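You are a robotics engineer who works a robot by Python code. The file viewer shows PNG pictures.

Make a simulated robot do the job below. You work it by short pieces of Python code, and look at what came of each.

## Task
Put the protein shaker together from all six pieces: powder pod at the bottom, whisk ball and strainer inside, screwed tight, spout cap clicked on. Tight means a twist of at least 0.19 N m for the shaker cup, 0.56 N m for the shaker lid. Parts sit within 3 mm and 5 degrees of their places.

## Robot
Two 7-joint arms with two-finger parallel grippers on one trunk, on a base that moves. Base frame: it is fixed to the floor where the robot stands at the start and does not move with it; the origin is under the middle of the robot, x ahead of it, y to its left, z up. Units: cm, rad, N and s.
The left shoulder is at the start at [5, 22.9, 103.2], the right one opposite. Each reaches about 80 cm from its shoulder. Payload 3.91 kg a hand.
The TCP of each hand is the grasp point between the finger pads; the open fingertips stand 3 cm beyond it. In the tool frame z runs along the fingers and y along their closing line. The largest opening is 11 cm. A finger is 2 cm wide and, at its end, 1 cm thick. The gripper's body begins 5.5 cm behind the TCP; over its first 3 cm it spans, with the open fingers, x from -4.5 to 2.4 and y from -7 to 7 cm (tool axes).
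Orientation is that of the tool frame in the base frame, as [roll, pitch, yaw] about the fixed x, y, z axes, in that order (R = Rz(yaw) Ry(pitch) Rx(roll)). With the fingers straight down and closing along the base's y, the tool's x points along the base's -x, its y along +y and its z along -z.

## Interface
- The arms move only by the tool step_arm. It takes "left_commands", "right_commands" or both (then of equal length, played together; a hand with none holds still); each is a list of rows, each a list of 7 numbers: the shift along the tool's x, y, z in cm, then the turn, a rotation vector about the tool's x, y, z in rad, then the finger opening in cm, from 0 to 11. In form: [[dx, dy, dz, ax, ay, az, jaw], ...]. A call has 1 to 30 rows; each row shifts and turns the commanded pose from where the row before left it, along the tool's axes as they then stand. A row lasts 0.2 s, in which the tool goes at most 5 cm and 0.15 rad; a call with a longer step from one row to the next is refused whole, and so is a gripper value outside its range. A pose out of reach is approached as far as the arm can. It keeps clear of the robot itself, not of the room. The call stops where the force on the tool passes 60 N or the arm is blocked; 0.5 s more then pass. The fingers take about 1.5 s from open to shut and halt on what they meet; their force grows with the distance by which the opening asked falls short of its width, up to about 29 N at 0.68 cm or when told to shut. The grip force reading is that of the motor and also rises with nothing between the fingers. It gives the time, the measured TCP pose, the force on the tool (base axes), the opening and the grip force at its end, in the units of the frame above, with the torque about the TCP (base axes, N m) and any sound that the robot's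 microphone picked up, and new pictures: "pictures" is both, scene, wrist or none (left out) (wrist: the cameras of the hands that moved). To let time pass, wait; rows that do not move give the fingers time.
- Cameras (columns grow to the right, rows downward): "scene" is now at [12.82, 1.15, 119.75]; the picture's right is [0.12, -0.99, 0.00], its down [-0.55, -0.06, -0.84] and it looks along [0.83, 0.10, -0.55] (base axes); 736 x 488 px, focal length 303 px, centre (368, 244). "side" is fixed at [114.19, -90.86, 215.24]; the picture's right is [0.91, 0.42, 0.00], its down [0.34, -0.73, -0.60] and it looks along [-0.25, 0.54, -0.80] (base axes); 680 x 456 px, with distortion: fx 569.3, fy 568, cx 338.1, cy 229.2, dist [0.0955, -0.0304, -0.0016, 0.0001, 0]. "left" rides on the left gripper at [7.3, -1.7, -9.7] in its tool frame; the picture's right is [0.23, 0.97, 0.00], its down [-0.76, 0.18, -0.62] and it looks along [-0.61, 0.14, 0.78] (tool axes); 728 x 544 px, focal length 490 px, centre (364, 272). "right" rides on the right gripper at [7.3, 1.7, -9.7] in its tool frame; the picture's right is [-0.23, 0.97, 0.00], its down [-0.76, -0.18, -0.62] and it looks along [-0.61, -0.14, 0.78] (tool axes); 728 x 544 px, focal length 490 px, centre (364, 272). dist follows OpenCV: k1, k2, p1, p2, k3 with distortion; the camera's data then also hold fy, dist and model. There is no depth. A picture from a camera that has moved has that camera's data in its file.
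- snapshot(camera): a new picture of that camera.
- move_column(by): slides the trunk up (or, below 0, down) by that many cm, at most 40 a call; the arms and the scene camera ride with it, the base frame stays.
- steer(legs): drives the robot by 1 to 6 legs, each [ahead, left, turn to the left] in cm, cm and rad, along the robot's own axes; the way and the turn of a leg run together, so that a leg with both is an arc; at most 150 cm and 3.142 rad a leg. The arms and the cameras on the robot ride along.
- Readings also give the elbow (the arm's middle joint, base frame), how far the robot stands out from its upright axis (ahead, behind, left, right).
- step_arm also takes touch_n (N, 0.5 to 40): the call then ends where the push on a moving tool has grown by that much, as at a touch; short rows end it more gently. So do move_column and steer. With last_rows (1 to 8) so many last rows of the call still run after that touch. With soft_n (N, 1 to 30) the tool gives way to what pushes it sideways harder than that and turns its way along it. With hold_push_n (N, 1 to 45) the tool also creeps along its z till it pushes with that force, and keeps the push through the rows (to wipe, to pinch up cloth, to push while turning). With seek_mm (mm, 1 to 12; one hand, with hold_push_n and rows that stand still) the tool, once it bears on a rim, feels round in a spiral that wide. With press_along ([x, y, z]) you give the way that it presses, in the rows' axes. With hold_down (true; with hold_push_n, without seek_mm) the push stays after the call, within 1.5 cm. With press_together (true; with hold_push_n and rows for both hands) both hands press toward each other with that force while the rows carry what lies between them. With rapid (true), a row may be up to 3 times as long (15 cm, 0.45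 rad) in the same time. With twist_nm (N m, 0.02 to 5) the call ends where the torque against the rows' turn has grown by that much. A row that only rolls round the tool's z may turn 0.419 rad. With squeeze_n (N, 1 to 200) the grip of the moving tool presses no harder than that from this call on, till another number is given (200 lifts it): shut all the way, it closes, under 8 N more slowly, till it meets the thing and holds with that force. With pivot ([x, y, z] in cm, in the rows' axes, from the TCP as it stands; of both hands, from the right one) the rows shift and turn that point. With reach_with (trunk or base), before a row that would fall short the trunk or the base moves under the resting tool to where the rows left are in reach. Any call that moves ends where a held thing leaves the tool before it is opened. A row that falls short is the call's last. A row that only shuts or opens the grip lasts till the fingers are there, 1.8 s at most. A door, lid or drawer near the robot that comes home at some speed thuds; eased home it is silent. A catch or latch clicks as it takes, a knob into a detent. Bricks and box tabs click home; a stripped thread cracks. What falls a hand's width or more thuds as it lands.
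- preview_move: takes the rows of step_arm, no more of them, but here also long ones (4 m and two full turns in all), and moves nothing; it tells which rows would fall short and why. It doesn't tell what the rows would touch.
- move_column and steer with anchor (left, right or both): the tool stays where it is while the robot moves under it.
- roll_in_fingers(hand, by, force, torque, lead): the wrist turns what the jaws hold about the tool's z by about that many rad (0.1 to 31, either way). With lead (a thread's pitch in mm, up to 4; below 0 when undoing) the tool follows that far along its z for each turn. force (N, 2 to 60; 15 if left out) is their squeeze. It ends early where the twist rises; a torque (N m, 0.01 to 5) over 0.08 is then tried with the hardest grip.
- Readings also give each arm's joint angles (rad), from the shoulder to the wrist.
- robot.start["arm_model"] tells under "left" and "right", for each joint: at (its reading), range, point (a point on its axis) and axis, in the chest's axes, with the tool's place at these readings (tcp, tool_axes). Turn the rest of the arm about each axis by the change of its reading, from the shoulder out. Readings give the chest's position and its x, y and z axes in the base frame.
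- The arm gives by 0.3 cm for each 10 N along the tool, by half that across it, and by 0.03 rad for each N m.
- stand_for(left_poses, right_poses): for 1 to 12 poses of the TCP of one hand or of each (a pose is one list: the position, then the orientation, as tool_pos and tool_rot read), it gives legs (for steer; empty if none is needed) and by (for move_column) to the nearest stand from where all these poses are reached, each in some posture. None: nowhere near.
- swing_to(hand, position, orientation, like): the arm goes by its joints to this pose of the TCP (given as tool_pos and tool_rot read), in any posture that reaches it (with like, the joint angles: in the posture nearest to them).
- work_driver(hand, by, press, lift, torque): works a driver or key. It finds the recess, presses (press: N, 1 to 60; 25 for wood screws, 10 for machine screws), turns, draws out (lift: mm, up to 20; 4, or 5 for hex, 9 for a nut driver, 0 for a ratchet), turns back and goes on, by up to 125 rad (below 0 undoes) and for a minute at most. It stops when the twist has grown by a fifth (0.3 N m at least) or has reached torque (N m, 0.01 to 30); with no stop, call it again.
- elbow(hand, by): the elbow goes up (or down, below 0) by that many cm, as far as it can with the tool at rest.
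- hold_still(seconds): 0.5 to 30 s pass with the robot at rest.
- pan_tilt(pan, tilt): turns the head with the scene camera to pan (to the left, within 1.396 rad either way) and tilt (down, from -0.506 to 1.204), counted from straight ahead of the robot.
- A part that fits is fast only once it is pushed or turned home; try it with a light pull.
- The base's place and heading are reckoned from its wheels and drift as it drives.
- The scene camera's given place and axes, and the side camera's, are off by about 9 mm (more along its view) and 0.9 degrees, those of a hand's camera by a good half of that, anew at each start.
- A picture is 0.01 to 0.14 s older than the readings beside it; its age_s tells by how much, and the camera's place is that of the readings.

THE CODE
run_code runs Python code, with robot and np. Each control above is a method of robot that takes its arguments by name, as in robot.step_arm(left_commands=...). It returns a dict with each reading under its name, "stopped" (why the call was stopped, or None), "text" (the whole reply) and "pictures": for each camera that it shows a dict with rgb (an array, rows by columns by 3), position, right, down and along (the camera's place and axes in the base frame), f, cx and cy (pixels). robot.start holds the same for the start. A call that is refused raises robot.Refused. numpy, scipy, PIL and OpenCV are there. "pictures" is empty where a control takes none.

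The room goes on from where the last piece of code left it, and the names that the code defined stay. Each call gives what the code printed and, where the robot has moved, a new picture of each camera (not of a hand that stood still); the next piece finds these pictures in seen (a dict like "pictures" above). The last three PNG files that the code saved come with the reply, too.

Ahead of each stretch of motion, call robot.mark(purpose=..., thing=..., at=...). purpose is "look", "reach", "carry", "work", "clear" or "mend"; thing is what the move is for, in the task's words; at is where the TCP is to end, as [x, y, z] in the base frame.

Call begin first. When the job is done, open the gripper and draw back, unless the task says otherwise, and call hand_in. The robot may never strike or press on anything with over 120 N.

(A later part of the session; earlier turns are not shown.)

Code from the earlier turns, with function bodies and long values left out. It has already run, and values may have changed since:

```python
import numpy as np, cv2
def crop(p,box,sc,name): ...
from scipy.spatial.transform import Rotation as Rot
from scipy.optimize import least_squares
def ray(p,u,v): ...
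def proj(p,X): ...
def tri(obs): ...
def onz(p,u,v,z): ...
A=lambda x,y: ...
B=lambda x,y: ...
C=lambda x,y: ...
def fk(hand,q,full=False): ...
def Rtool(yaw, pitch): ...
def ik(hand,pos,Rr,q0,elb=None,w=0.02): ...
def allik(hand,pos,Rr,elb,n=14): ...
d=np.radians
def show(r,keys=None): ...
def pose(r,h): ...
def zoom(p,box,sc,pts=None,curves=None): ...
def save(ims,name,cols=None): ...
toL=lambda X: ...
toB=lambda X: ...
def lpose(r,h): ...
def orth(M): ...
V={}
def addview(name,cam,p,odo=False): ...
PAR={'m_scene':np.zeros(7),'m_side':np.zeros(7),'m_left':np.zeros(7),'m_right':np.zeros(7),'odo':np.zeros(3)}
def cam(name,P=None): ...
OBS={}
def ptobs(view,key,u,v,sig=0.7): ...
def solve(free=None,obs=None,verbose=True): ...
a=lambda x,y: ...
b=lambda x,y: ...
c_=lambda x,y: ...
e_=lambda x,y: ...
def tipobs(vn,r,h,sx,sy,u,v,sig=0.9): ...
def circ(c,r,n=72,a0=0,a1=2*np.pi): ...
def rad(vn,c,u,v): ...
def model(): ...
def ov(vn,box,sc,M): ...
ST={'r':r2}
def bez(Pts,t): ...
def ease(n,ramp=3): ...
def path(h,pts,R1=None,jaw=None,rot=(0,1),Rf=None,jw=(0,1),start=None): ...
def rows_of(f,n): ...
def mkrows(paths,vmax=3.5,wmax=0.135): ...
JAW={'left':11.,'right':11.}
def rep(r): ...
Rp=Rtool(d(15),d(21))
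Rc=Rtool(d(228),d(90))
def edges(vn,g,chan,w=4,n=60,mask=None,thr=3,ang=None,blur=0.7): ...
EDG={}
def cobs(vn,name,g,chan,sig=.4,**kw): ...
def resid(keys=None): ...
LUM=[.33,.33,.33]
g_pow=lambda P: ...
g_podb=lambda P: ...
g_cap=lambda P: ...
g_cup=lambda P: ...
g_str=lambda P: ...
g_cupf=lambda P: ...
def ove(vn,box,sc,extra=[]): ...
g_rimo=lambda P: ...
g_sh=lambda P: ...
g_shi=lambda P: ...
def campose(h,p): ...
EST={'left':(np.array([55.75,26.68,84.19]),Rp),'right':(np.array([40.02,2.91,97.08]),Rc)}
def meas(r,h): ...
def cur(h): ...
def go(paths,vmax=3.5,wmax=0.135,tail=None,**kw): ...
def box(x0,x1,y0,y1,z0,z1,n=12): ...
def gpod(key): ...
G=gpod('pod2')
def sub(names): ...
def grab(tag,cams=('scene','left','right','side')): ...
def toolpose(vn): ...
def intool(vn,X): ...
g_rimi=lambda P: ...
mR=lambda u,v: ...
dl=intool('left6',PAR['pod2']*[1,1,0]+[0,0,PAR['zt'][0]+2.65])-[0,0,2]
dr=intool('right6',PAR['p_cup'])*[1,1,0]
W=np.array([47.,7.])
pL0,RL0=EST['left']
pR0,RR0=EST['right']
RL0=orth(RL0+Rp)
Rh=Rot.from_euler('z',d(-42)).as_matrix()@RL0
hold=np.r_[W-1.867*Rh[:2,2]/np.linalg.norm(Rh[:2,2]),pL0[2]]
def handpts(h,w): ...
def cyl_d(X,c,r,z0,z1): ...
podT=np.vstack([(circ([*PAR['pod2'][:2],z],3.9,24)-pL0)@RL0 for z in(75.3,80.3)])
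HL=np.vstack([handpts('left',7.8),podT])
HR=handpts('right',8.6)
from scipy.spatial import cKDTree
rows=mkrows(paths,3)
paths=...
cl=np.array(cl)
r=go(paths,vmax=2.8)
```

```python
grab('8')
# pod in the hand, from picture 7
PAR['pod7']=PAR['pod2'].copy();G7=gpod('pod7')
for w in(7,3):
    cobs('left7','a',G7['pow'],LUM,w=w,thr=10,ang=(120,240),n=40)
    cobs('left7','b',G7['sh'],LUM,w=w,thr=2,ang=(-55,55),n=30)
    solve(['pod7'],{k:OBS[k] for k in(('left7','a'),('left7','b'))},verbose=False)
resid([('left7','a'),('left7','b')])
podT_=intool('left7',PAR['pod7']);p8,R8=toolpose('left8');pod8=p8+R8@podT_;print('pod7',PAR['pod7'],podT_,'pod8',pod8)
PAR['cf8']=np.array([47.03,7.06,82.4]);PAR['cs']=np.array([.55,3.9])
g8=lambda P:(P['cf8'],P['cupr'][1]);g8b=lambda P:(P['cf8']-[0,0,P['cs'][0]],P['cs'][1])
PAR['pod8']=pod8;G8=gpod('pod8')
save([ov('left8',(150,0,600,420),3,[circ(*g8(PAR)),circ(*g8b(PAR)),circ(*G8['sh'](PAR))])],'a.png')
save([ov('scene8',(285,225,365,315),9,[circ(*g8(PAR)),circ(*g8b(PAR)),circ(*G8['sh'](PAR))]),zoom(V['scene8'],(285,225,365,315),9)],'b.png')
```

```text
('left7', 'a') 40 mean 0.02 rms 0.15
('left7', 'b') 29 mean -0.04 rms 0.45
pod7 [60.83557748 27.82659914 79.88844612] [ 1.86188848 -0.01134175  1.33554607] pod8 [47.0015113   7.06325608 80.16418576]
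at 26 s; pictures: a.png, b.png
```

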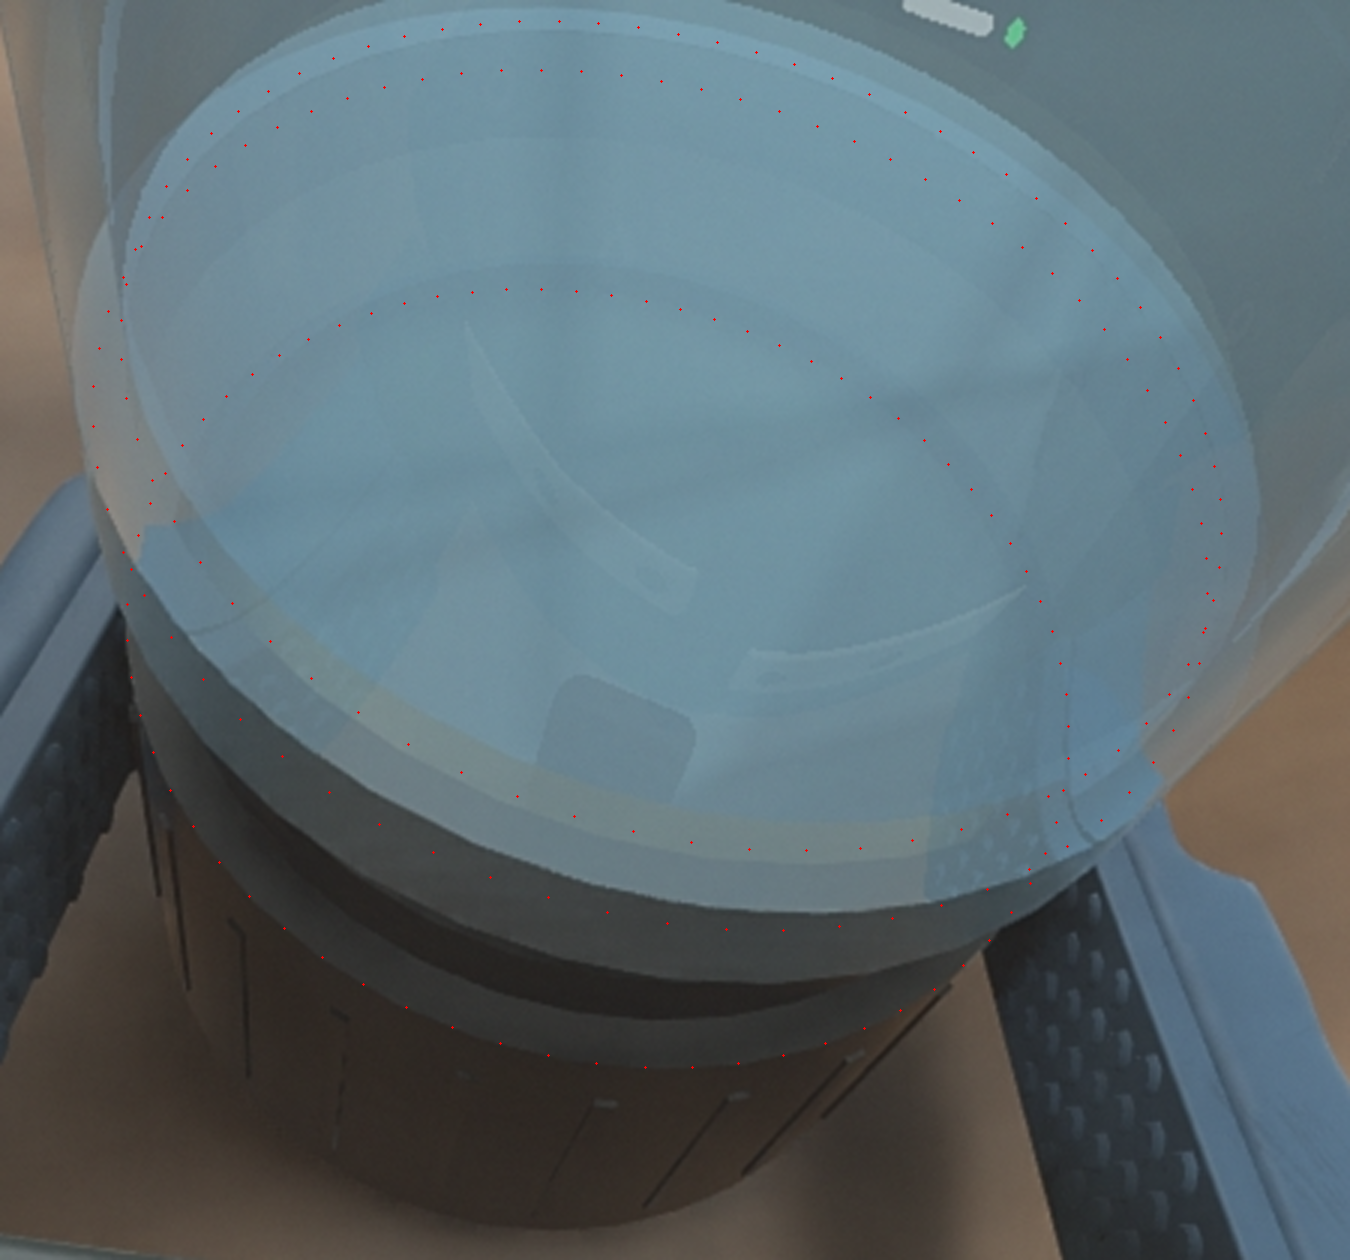

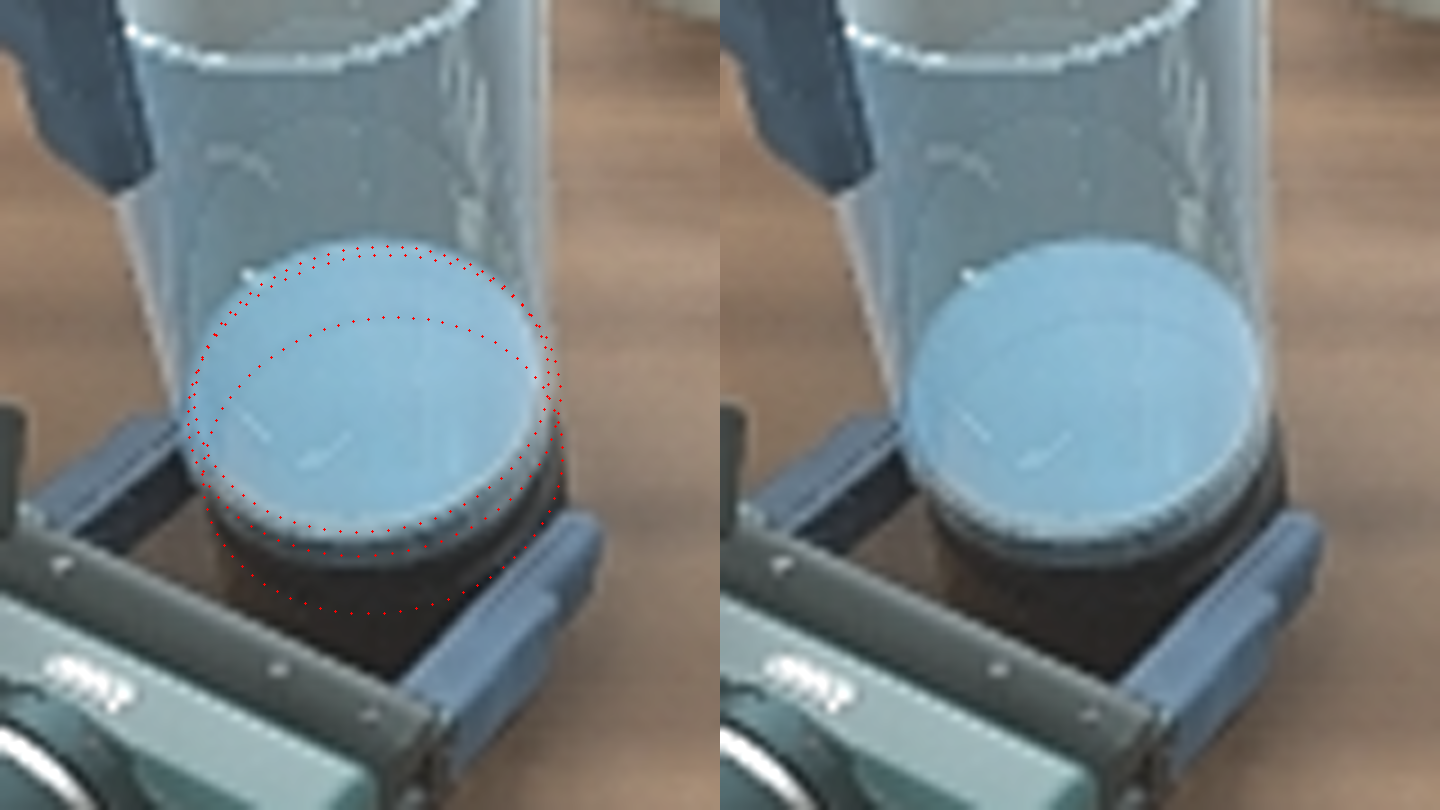

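```python
z2=lambda pts,box,sc:[(box[0]+(x+.5)/sc-.5,box[1]+(y+.5)/sc-.5) for x,y in pts]
top=z2([(73,370),(90,480),(140,570),(300,735),(560,870),(800,912),(1000,885),(1165,780),(1258,520),(1200,310),(1000,110),(800,15),(300,50),(180,130),(100,240)],(150,0),3)
bot=z2([(120,605),(200,745),(400,890),(600,965),(760,983),(950,950),(1090,868)],(150,0),3)
c8=cam('left8')
def cres(c,pts,ctr,r): return [np.linalg.norm(onz(c,u,v,ctr[2])-ctr)-r for u,v in pts]
for R0_ in(3.85,3.88,3.92):
    s=least_squares(lambda x:cres(c8,top,x[:3],R0_)+cres(c8,bot,np.r_[x[:2],x[3]],x[4]),[47,7,82.5,81.8,3.9]);print(R0_,s.x.round(2),np.std(s.fun).round(3))
PAR['cup8']=np.array([47.03,7.06,96.4]);PAR['cf8']=np.array([47.0,7.06,82.4])
for w in(7,3):
    cobs('right8','a',lambda P:(P['cup8'],P['cupr'][0]),[0,0,1],w=w,thr=6,mask=mR)
    cobs('right8','b',g8,[0,0,1],w=w,thr=4,ang=(110,250),n=30)
    solve(['cup8','cf8'],{k:OBS[k] for k in(('right8','a'),('right8','b'))},verbose=False)
print(PAR['cup8'],PAR['cf8'],intool('right8',PAR['cup8']),intool('right8',PAR['cf8']),toolpose('right8'))
for k in(('left7','a'),('left7','b'),('right8','a'),('right8','b')): del OBS[k]
print(meas(ST['r'],'right'),meas(ST['r'],'left'), 'pod up',R8@toolpose('left7')[1].T@[0,0,1])
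```

```text
3.85 [46.71  7.19 82.78 81.74  3.84] 0.09
3.88 [46.76  7.16 82.74 81.68  3.87] 0.091
3.92 [46.82  7.11 82.67 81.6   3.91] 0.092
[47.09279226  7.05541224 96.51517664] [47.34399956  7.27339249 81.78298716] [-0.01842346 -0.01537929  0.27231075] [-0.36802907 -0.08118154 15.00395945] (array([47.06961711,  7.05186583, 96.78753564]), array([[-6.64901755e-01, -7.46927975e-01, -2.06328739e-03],
       [-7.46929620e-01,  6.64903107e-01,  4.08363021e-05],
       [ 1.34138442e-03,  1.56828259e-03, -9.99997871e-01]]))
(array([47.03760095,  7.12440772, 96.75569468]), array([[-6.65881896e-01, -7.46054262e-01, -2.08294035e-03],
       [-7.46054050e-01,  6.65884591e-01, -1.03301112e-03],
       [ 2.15768023e-03,  8.66122680e-04, -9.99997297e-01]])) (array([45.38635545,  7.90860866, 78.95987024]), array([[ 3.16148759e-01, -4.56401535e-01,  8.31713653e-01],
       [-1.61366431e-01, -8.89773601e-01, -4.26923663e-01],
       [ 9.34885467e-01,  7.60722201e-04, -3.54948706e-01]])) pod up [-0.00342421 -0.0013324   0.99999325]
at 26 s; pictures: none, as the robot has not moved
```

```python
s=least_squares(lambda x:cres(c8,top,x[:3],3.88)+cres(c8,bot,np.r_[x[:2],x[3]],x[4]),[47,7,82.5,81.8,3.9],loss='cauchy',f_scale=.02);print(s.x.round(2),s.fun.round(2))
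PAR['cf8']=s.x[:3].copy();g8o=lambda P:(P['cf8'],3.88)
cobs('left8','a',g8o,[0,0,1],w=3,thr=2,n=90);solve(['cf8'],{1:OBS['left8','a']});resid([('left8','a')]);del OBS['left8','a']
cfL=PAR['cf8'].copy()
PAR['cf8']=np.array([47.0,7.06,82.5])
cobs('right8','b',g8,[0,0,1],w=3,thr=4,ang=(110,250),n=30)
solve(['cf8'],{1:OBS['right8','b'],2:(None,lambda P,c:(P['cf8'][2]-82.53)/.01)});del OBS['right8','b']
print(intool('right8',PAR['cf8']))
print('offset by left camera',cfL-pod8)
print(np.abs(V['right8']['rgb'][60:160,300:450].astype(int)-V['right7']['rgb'][60:160,300:450]).mean())
save([zoom(V['right7'],(280,0,480,170),4),zoom(V['right8'],(280,0,480,170),4)],'a.png')
```

```text
[46.83  7.16 82.5  81.65  3.91] [ 0.01  0.04  0.01 -0.02 -0.01  0.01  0.02 -0.02 -0.01  0.28  0.51  0.55
  0.02 -0.02 -0.01 -0.02  0.03 -0.02 -0.    0.01  0.01  0.  ]
rms 0.48
cf8 [46.798, 7.17, 82.543] +- [0.006, 0.005, 0.006]
('left8', 'a') 79 mean 0.03 rms 0.64
rms 0.84
cf8 [47.067, 7.046, 82.528] +- [0.012, 0.013, 0.01]
[-1.31465347e-02 -2.43165167e-02  1.42593609e+01]
offset by left camera [-0.20354259  0.10671273  2.37851387]
17.51631111111111
at 26 s; pictures: a.png
```

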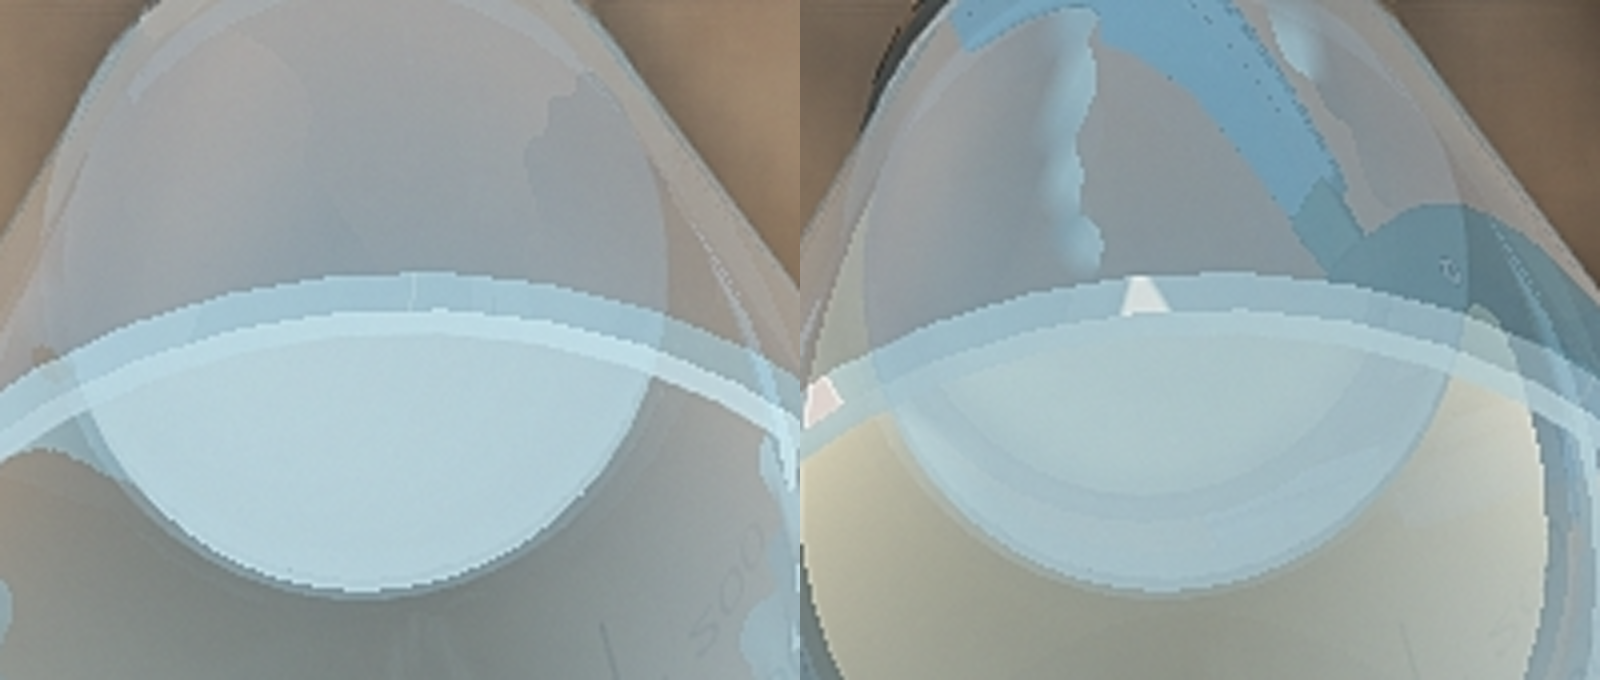

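```python
PAR['pod8']=pod8.copy()
for w in(4,2.5):
    cobs('right8','c',G8['pow'],[1,0,0],w=w,thr=.8,ang=(125,235),n=30,blur=1.0)
    solve(['pod8'],{1:OBS['right8','c'],2:(None,lambda P,c:(P['pod8'][2]-pod8[2])/.01)},verbose=False)
resid([('right8','c')]);del OBS['right8','c']
print(PAR['pod8'],'offset by right camera',PAR['cf8']-PAR['pod8'])
save([ove('right8',(280,0,480,170),5)],'a.png')
```

```text
('right8', 'c') 30 mean 0.00 rms 0.15
[47.16574247  6.91267592 80.16417473] offset by right camera [-0.09864268  0.13342362  2.36397463]
at 26 s; pictures: a.png
```

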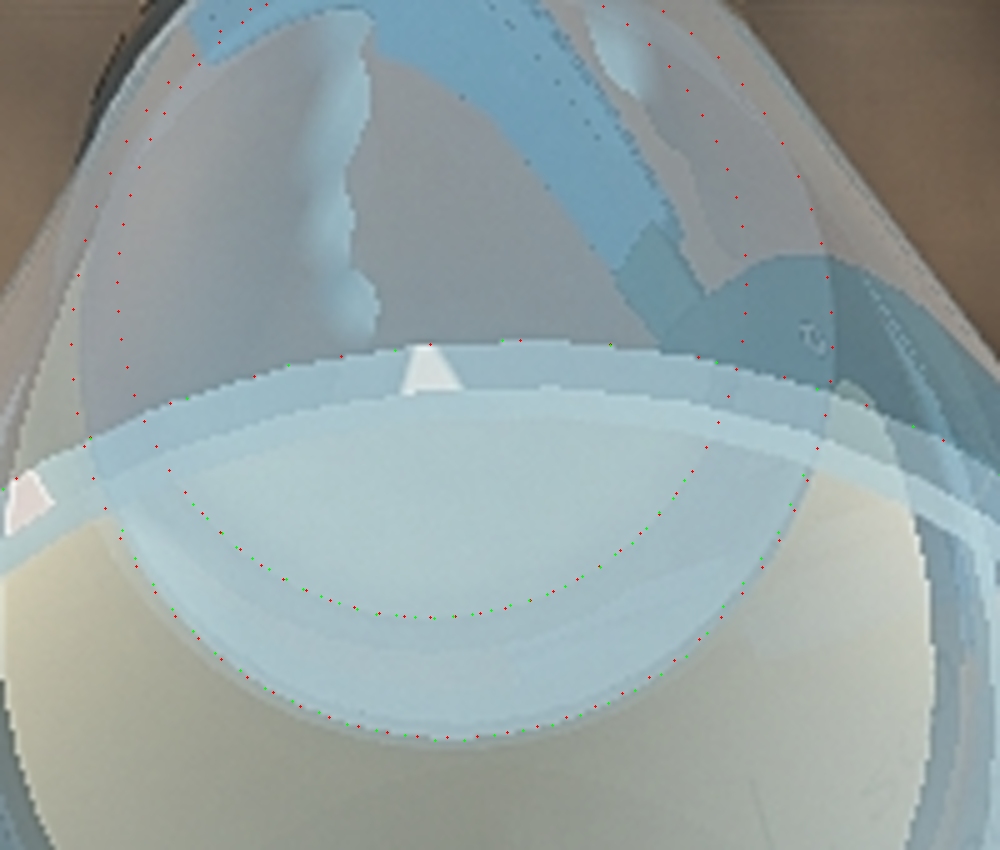

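```python
pl,Rl=EST['left'];pr,Rr_=EST['right']
robot.mark(purpose='carry',thing='shaker cup onto the powder pod',at=toB(pr+[.16,-.12,-2.0]).tolist())
r=go({'left':path('left',[pl+[0,0,-.34]]),'right':path('right',[pr+[.16,-.12,-.4],pr+[.16,-.12,-1.0]])},vmax=.7,pictures='none')
r=rep(robot.step_arm(right_commands=[[0,0,.16,0,0,0,JAW['right']]]*9,touch_n=3,pictures='wrist'))
```

```text
t 26.4 stopped: None
  left [45.43  7.85 78.58] z [ 0.834 -0.425 -0.353] yaw -27.0 F [-0.2  0.1  3.4] T [-0.02  0.06 -0.05] w 7.65 g 28.6 q [ 0.88  0.73 -1.81  1.88 -0.66 -0.85 -1.3 ] elb [24. 42. 99.]
  right [47.15  7.03 95.79] z [-0.003 -0.003 -1.   ] yaw -131.8 F [ 0.4 -0.  -1.2] T [ 0.01 -0.02  0.  ] w 8.44 g 29.3 q [ 1.61 -0.   -1.65  1.25 -1.51  1.51 -2.73] elb [ 36. -21. 116.]
  | left joints allow a turn about the tool's z of: [2.269, -5.585]
  | right joints allow a turn about the tool's z of: [5.76, -0.175]
  | chest position: [47.66, -33.72, 115.26]
  est left [45.39  7.87 78.69] meas-cmd [ 0.06 -0.01  0.07]
  est right [47.17  6.98 95.77] meas-cmd [-0.03  0.09 -0.01]
t 28.4 stopped: stopped in row 8 (right hand): the force on the tool changed by as much as was asked; the commanded pose now lies on the row's line, as far along as the tool got
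  left [45.41  7.84 78.57] z [ 0.834 -0.425 -0.353] yaw -27.0 F [0.6 0.1 1.4] T [-0.08  0.02 -0.06] w 7.65 g 28.6 q [ 0.88  0.73 -1.81  1.88 -0.65 -0.85 -1.31] elb [24. 42. 99.]
  right [47.06  7.01 94.99] z [-0.003 -0.003 -1.   ] yaw -131.8 F [1.1 0.6 0. ] T [ 0.02 -0.02  0.01] w 8.44 g 29.3 q [ 1.6  -0.   -1.66  1.25 -1.52  1.5  -2.73] elb [ 36. -21. 116.]
  | right joints allow a turn about the tool's z of: [5.76, -0.175]
  | chest position: [47.66, -33.72, 115.24]
  | stopped in row 8 (right hand): the force on the tool changed by as much as was asked; the commanded pose now lies on the row's line, as far along as the tool got
at 28 s; pictures: scene, right, side
```

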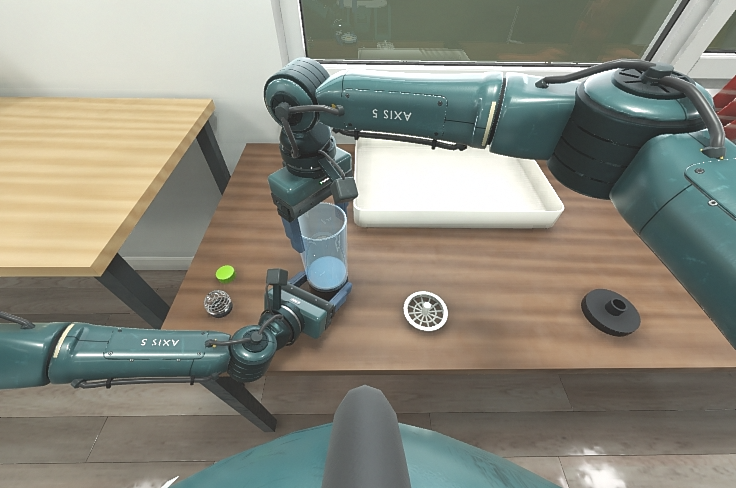

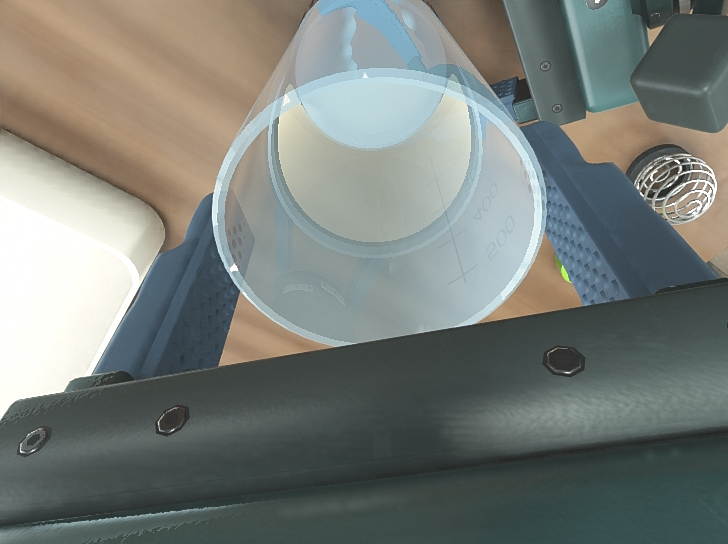

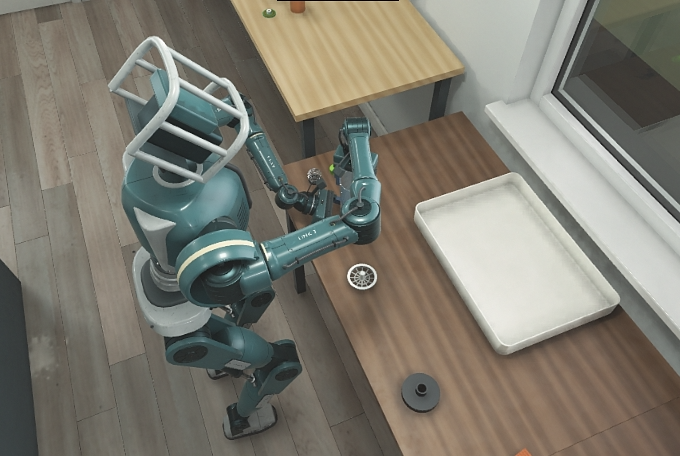

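```python
def seat(tag,dz):
    grab(tag);vn='left'+tag
    p,Rr=toolpose(vn);pod_=p+Rr@podT_;PAR['pod8']=pod_.copy();PAR['cf8']=pod_+[0,0,dz]
    for w in(7,3):
        cobs(vn,'a',g8o,[0,0,1],w=w,thr=2,n=60,ang=(-110,110));solve(['cf8'],{1:OBS[vn,'a']},verbose=False)
    cobs(vn,'b',G8['sh'],LUM,w=3,thr=1,n=30,ang=(-50,50))
    resid([(vn,'a'),(vn,'b')]);OBS.pop((vn,'a'));OBS.pop((vn,'b'),None)
    print('pod',pod_.round(2),'cup floor - pod',(PAR['cf8']-pod_).round(2))
    save([ove(vn,(150,0,600,420),3)],'a.png')
seat('9',.9)
```

```text
('left9', 'a') 52 mean -0.01 rms 0.67
('left9', 'b') 5 mean -0.73 rms 1.21
pod [47.03  7.1  79.98] cup floor - pod [-0.01 -0.    0.81]
at 28 s; pictures: a.png
```

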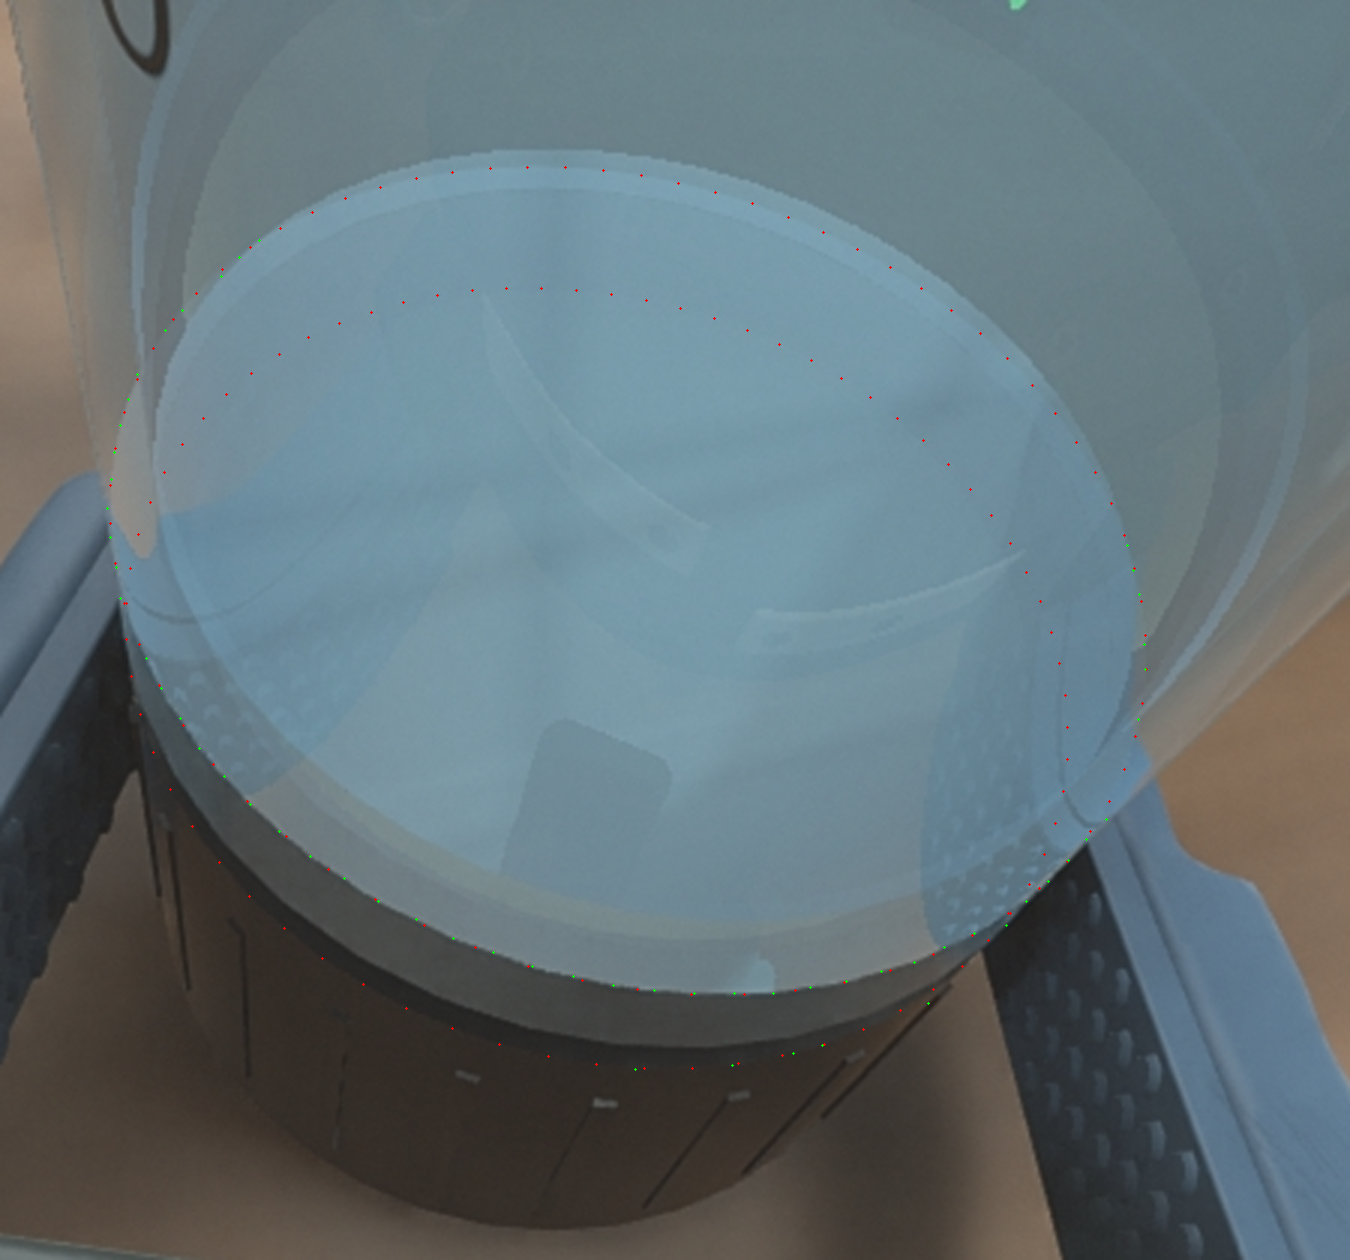

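```python
for h in EST: EST[h]=meas(ST['r'],h)
a_,Ra=EST['left'];b_,Rb=EST['right'];T_=cKDTree(a_+handpts('left',7.8)@Ra.T)
cl=[T_.query(b_-[0,0,.45]+handpts('right',8.6)@(Rb@Rot.from_euler('z',a).as_matrix()).T)[0].min() for a in np.arange(0,5.8,.2)];print(np.round(cl,1))
pv=robot.preview_move(right_commands=[[0,0,.015,0,0,.2,7.3]]*28)['text'];print(pv)
assert min(cl)>.6
robot.mark(purpose='work',thing='screw the shaker cup onto the powder pod',at=toB(b_-[0,0,.4]).tolist())
TURN=0
def yawof(r,h='right'):
    Rr=lpose(r,h)[1];return np.arctan2(Rr[0,1],-Rr[1,1])
def screw(steps,push,tw,**kw):
    global TURN
    y0=yawof(ST['r'])
    r=rep(robot.step_arm(right_commands=[[0,0,0,0,0,float(a),JAW['right']] for a in steps],hold_push_n=push,twist_nm=tw,pictures='wrist',**kw))
    TURN+=(y0-yawof(r)+.5)%(2*np.pi)-.5;print('TURN',round(TURN,3));return r
r=screw([.05,.1]+[.13]*10+[.08],5,.15)
seat('10',.7)
```

```text
[1.6 2.1 2.6 3.1 3.9 4.8 5.6 6.4 5.8 5.  4.1 3.3 2.4 1.7 1.6 1.6 1.7 2.3
 2.7 3.3 4.1 5.  5.8 6.4 5.6 4.7 3.9 3.1 2.2]
every row is in reach
t 31.4 stopped: None
  left [45.41  7.85 78.57] z [ 0.832 -0.425 -0.356] yaw -27.0 F [-0.7  0.6 -0.4] T [-0.05  0.09 -0.04] w 7.65 g 29.1 q [ 0.88  0.73 -1.81  1.88 -0.65 -0.85 -1.3 ] elb [24. 42. 99.]
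  right [47.2   6.94 94.89] z [-0.     0.001 -1.   ] yaw 140.7 F [-0.5 -1.1  4. ] T [-0.03  0.06  0.03] w 8.44 g 28.6 q [ 1.61 -0.   -1.67  1.26 -1.5   1.49 -1.2 ] elb [ 36. -21. 116.]
  | right joints allow a turn about the tool's z of: [4.189, -1.745]
  | chest position: [47.65, -33.74, 115.25]
TURN 1.527
('left10', 'a') 53 mean 0.03 rms 0.75
('left10', 'b') 8 mean 0.98 rms 1.97
pod [47.02  7.11 79.97] cup floor - pod [-0.   -0.    0.71]
at 31 s; pictures: scene, right, side, a.png
```

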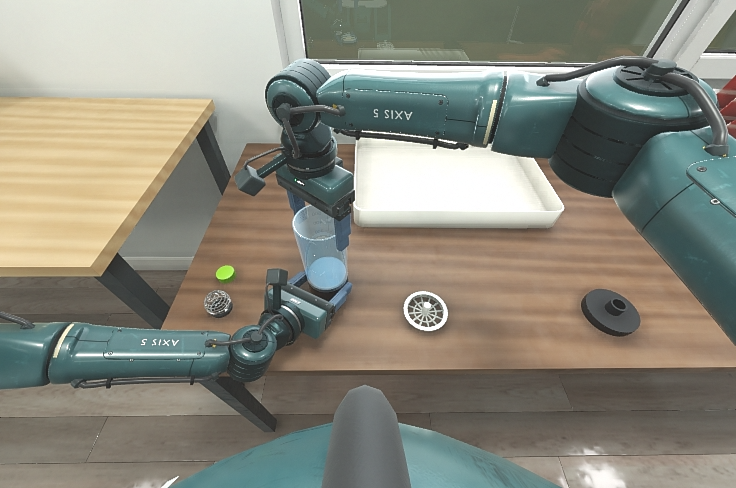

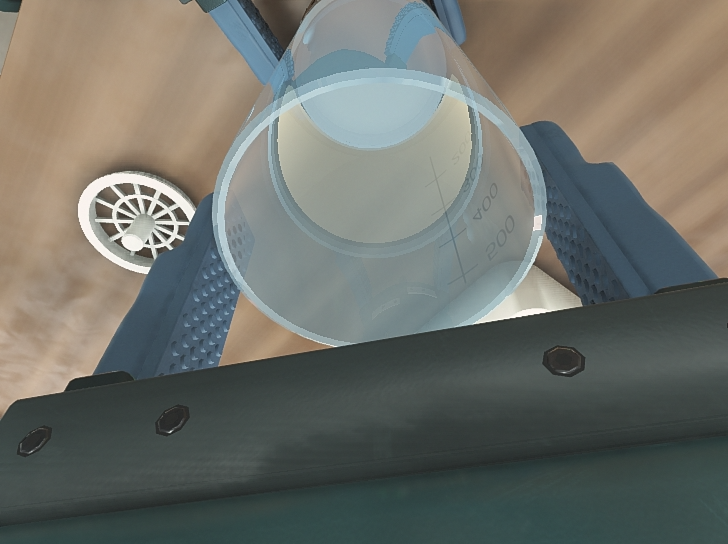

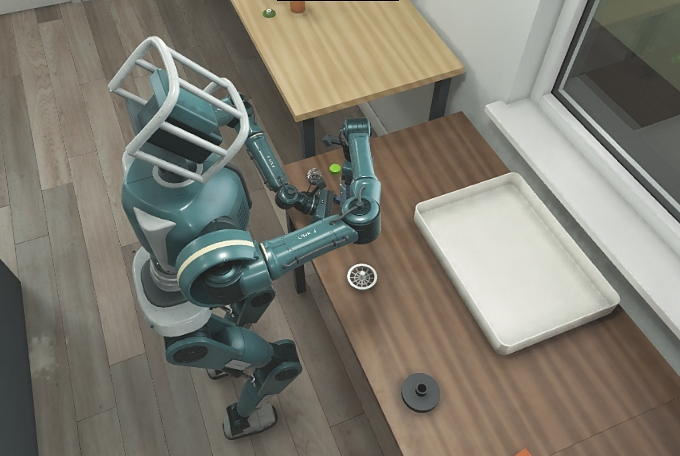

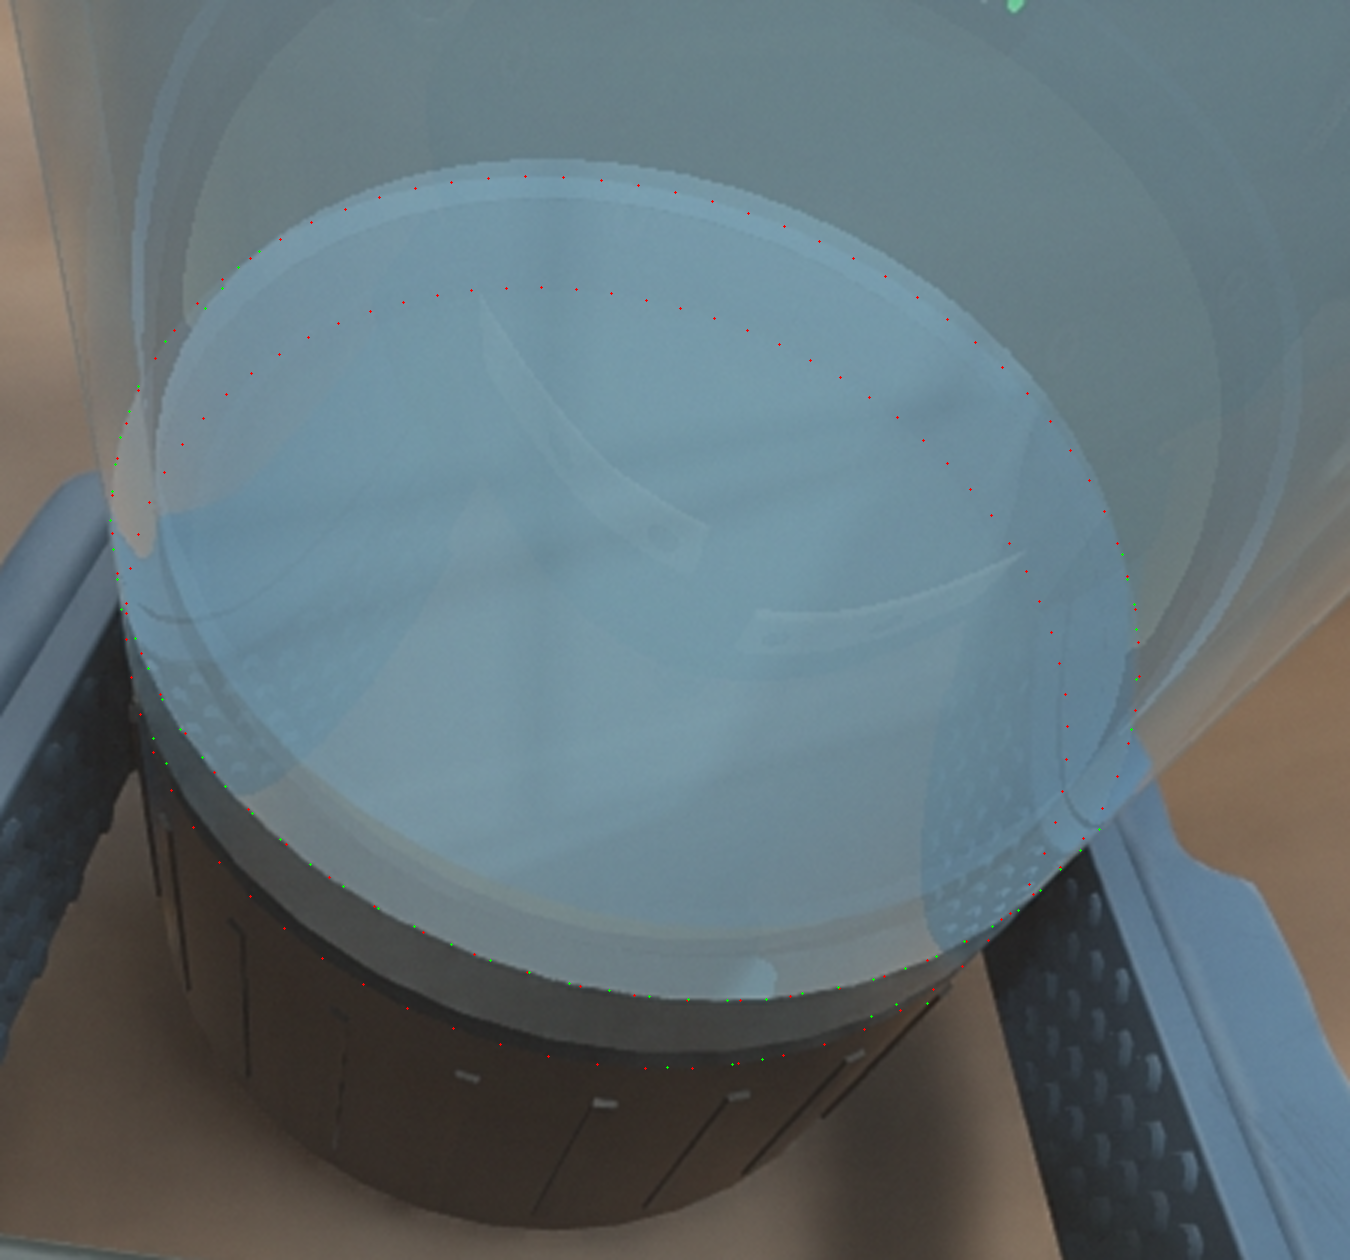

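```python
r=screw([.07]+[.14]*14+[.12,.1,.09]+[.08]*12,5,.14)
seat('11',.5)
```

```text
t 37.8 stopped: None
  left [45.42  7.86 78.57] z [ 0.832 -0.426 -0.356] yaw -27.0 F [1.1 1.2 0.3] T [-0.05  0.08 -0.06] w 7.65 g 29.1 q [ 0.88  0.73 -1.81  1.88 -0.65 -0.85 -1.3 ] elb [24. 42. 99.]
  right [47.19  6.98 94.6 ] z [-0.001  0.    -1.   ] yaw -48.6 F [ 0.1 -0.1  2. ] T [0.   0.01 0.02] w 8.44 g 28.4 q [ 1.65 -0.01 -1.74  1.26 -1.44  1.44  2.1 ] elb [ 36. -20. 117.]
  | right joints allow a turn about the tool's z of: [0.873, -5.061]
  | chest position: [47.66, -33.73, 115.25]
TURN 4.831
('left11', 'a') 49 mean 0.02 rms 0.84
('left11', 'b') 30 mean 1.39 rms 1.68
pod [47.03  7.11 79.97] cup floor - pod [-0.  -0.   0.5]
at 38 s; pictures: scene, right, side, a.png
```

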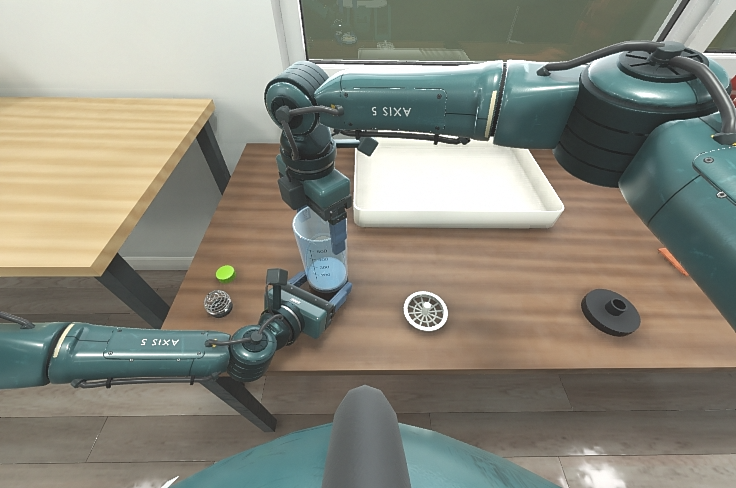

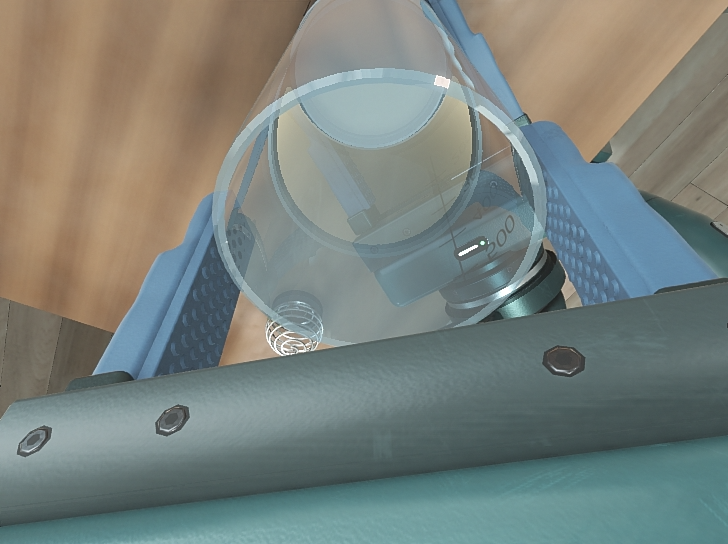

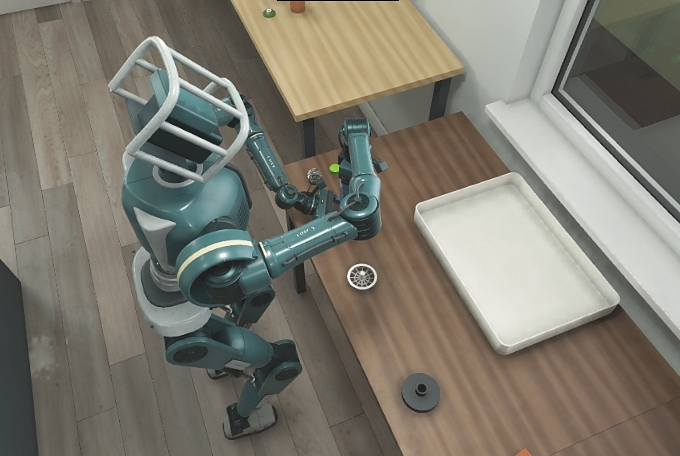

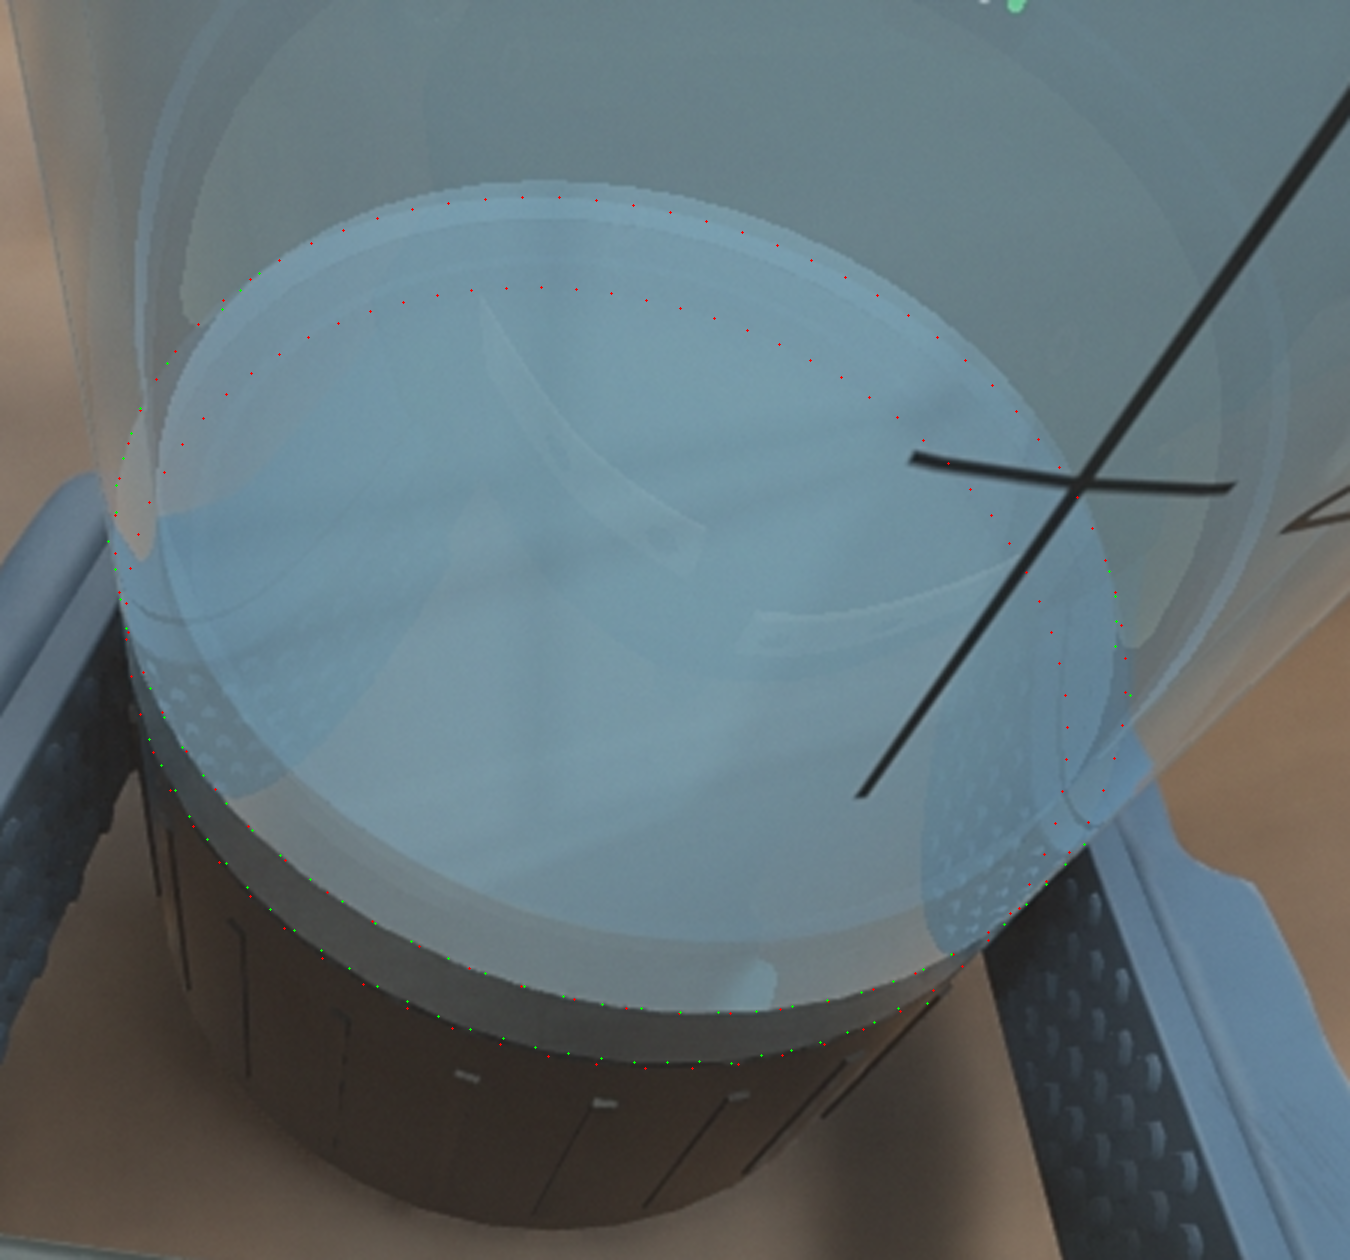

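```python
r=screw([.04]+[.055]*14,5,.16)
seat('12',.45)
```

```text
t 41.2 stopped: None
  left [45.41  7.85 78.57] z [ 0.832 -0.426 -0.356] yaw -27.0 F [ 0.3  0.1 -1.2] T [-0.02  0.2   0.  ] w 7.65 g 28.6 q [ 0.88  0.73 -1.81  1.88 -0.65 -0.85 -1.3 ] elb [24. 42. 99.]
  right [47.22  6.98 94.55] z [-0.001  0.001 -1.   ] yaw -94.9 F [-1.1 -0.4  4.8] T [-0.05 -0.13  0.01] w 8.44 g 29.1 q [ 1.66 -0.02 -1.76  1.25 -1.42  1.42  2.9 ] elb [ 36. -21. 118.]
  | right joints allow a turn about the tool's z of: [0.0, -5.76]
  | chest position: [47.64, -33.74, 115.25]
TURN 5.639
('left12', 'a') 52 mean 0.03 rms 0.68
('left12', 'b') 30 mean 0.57 rms 0.91
pod [47.03  6.97 79.88] cup floor - pod [0.   0.   0.44]
at 41 s; pictures: scene, right, side, a.png
```

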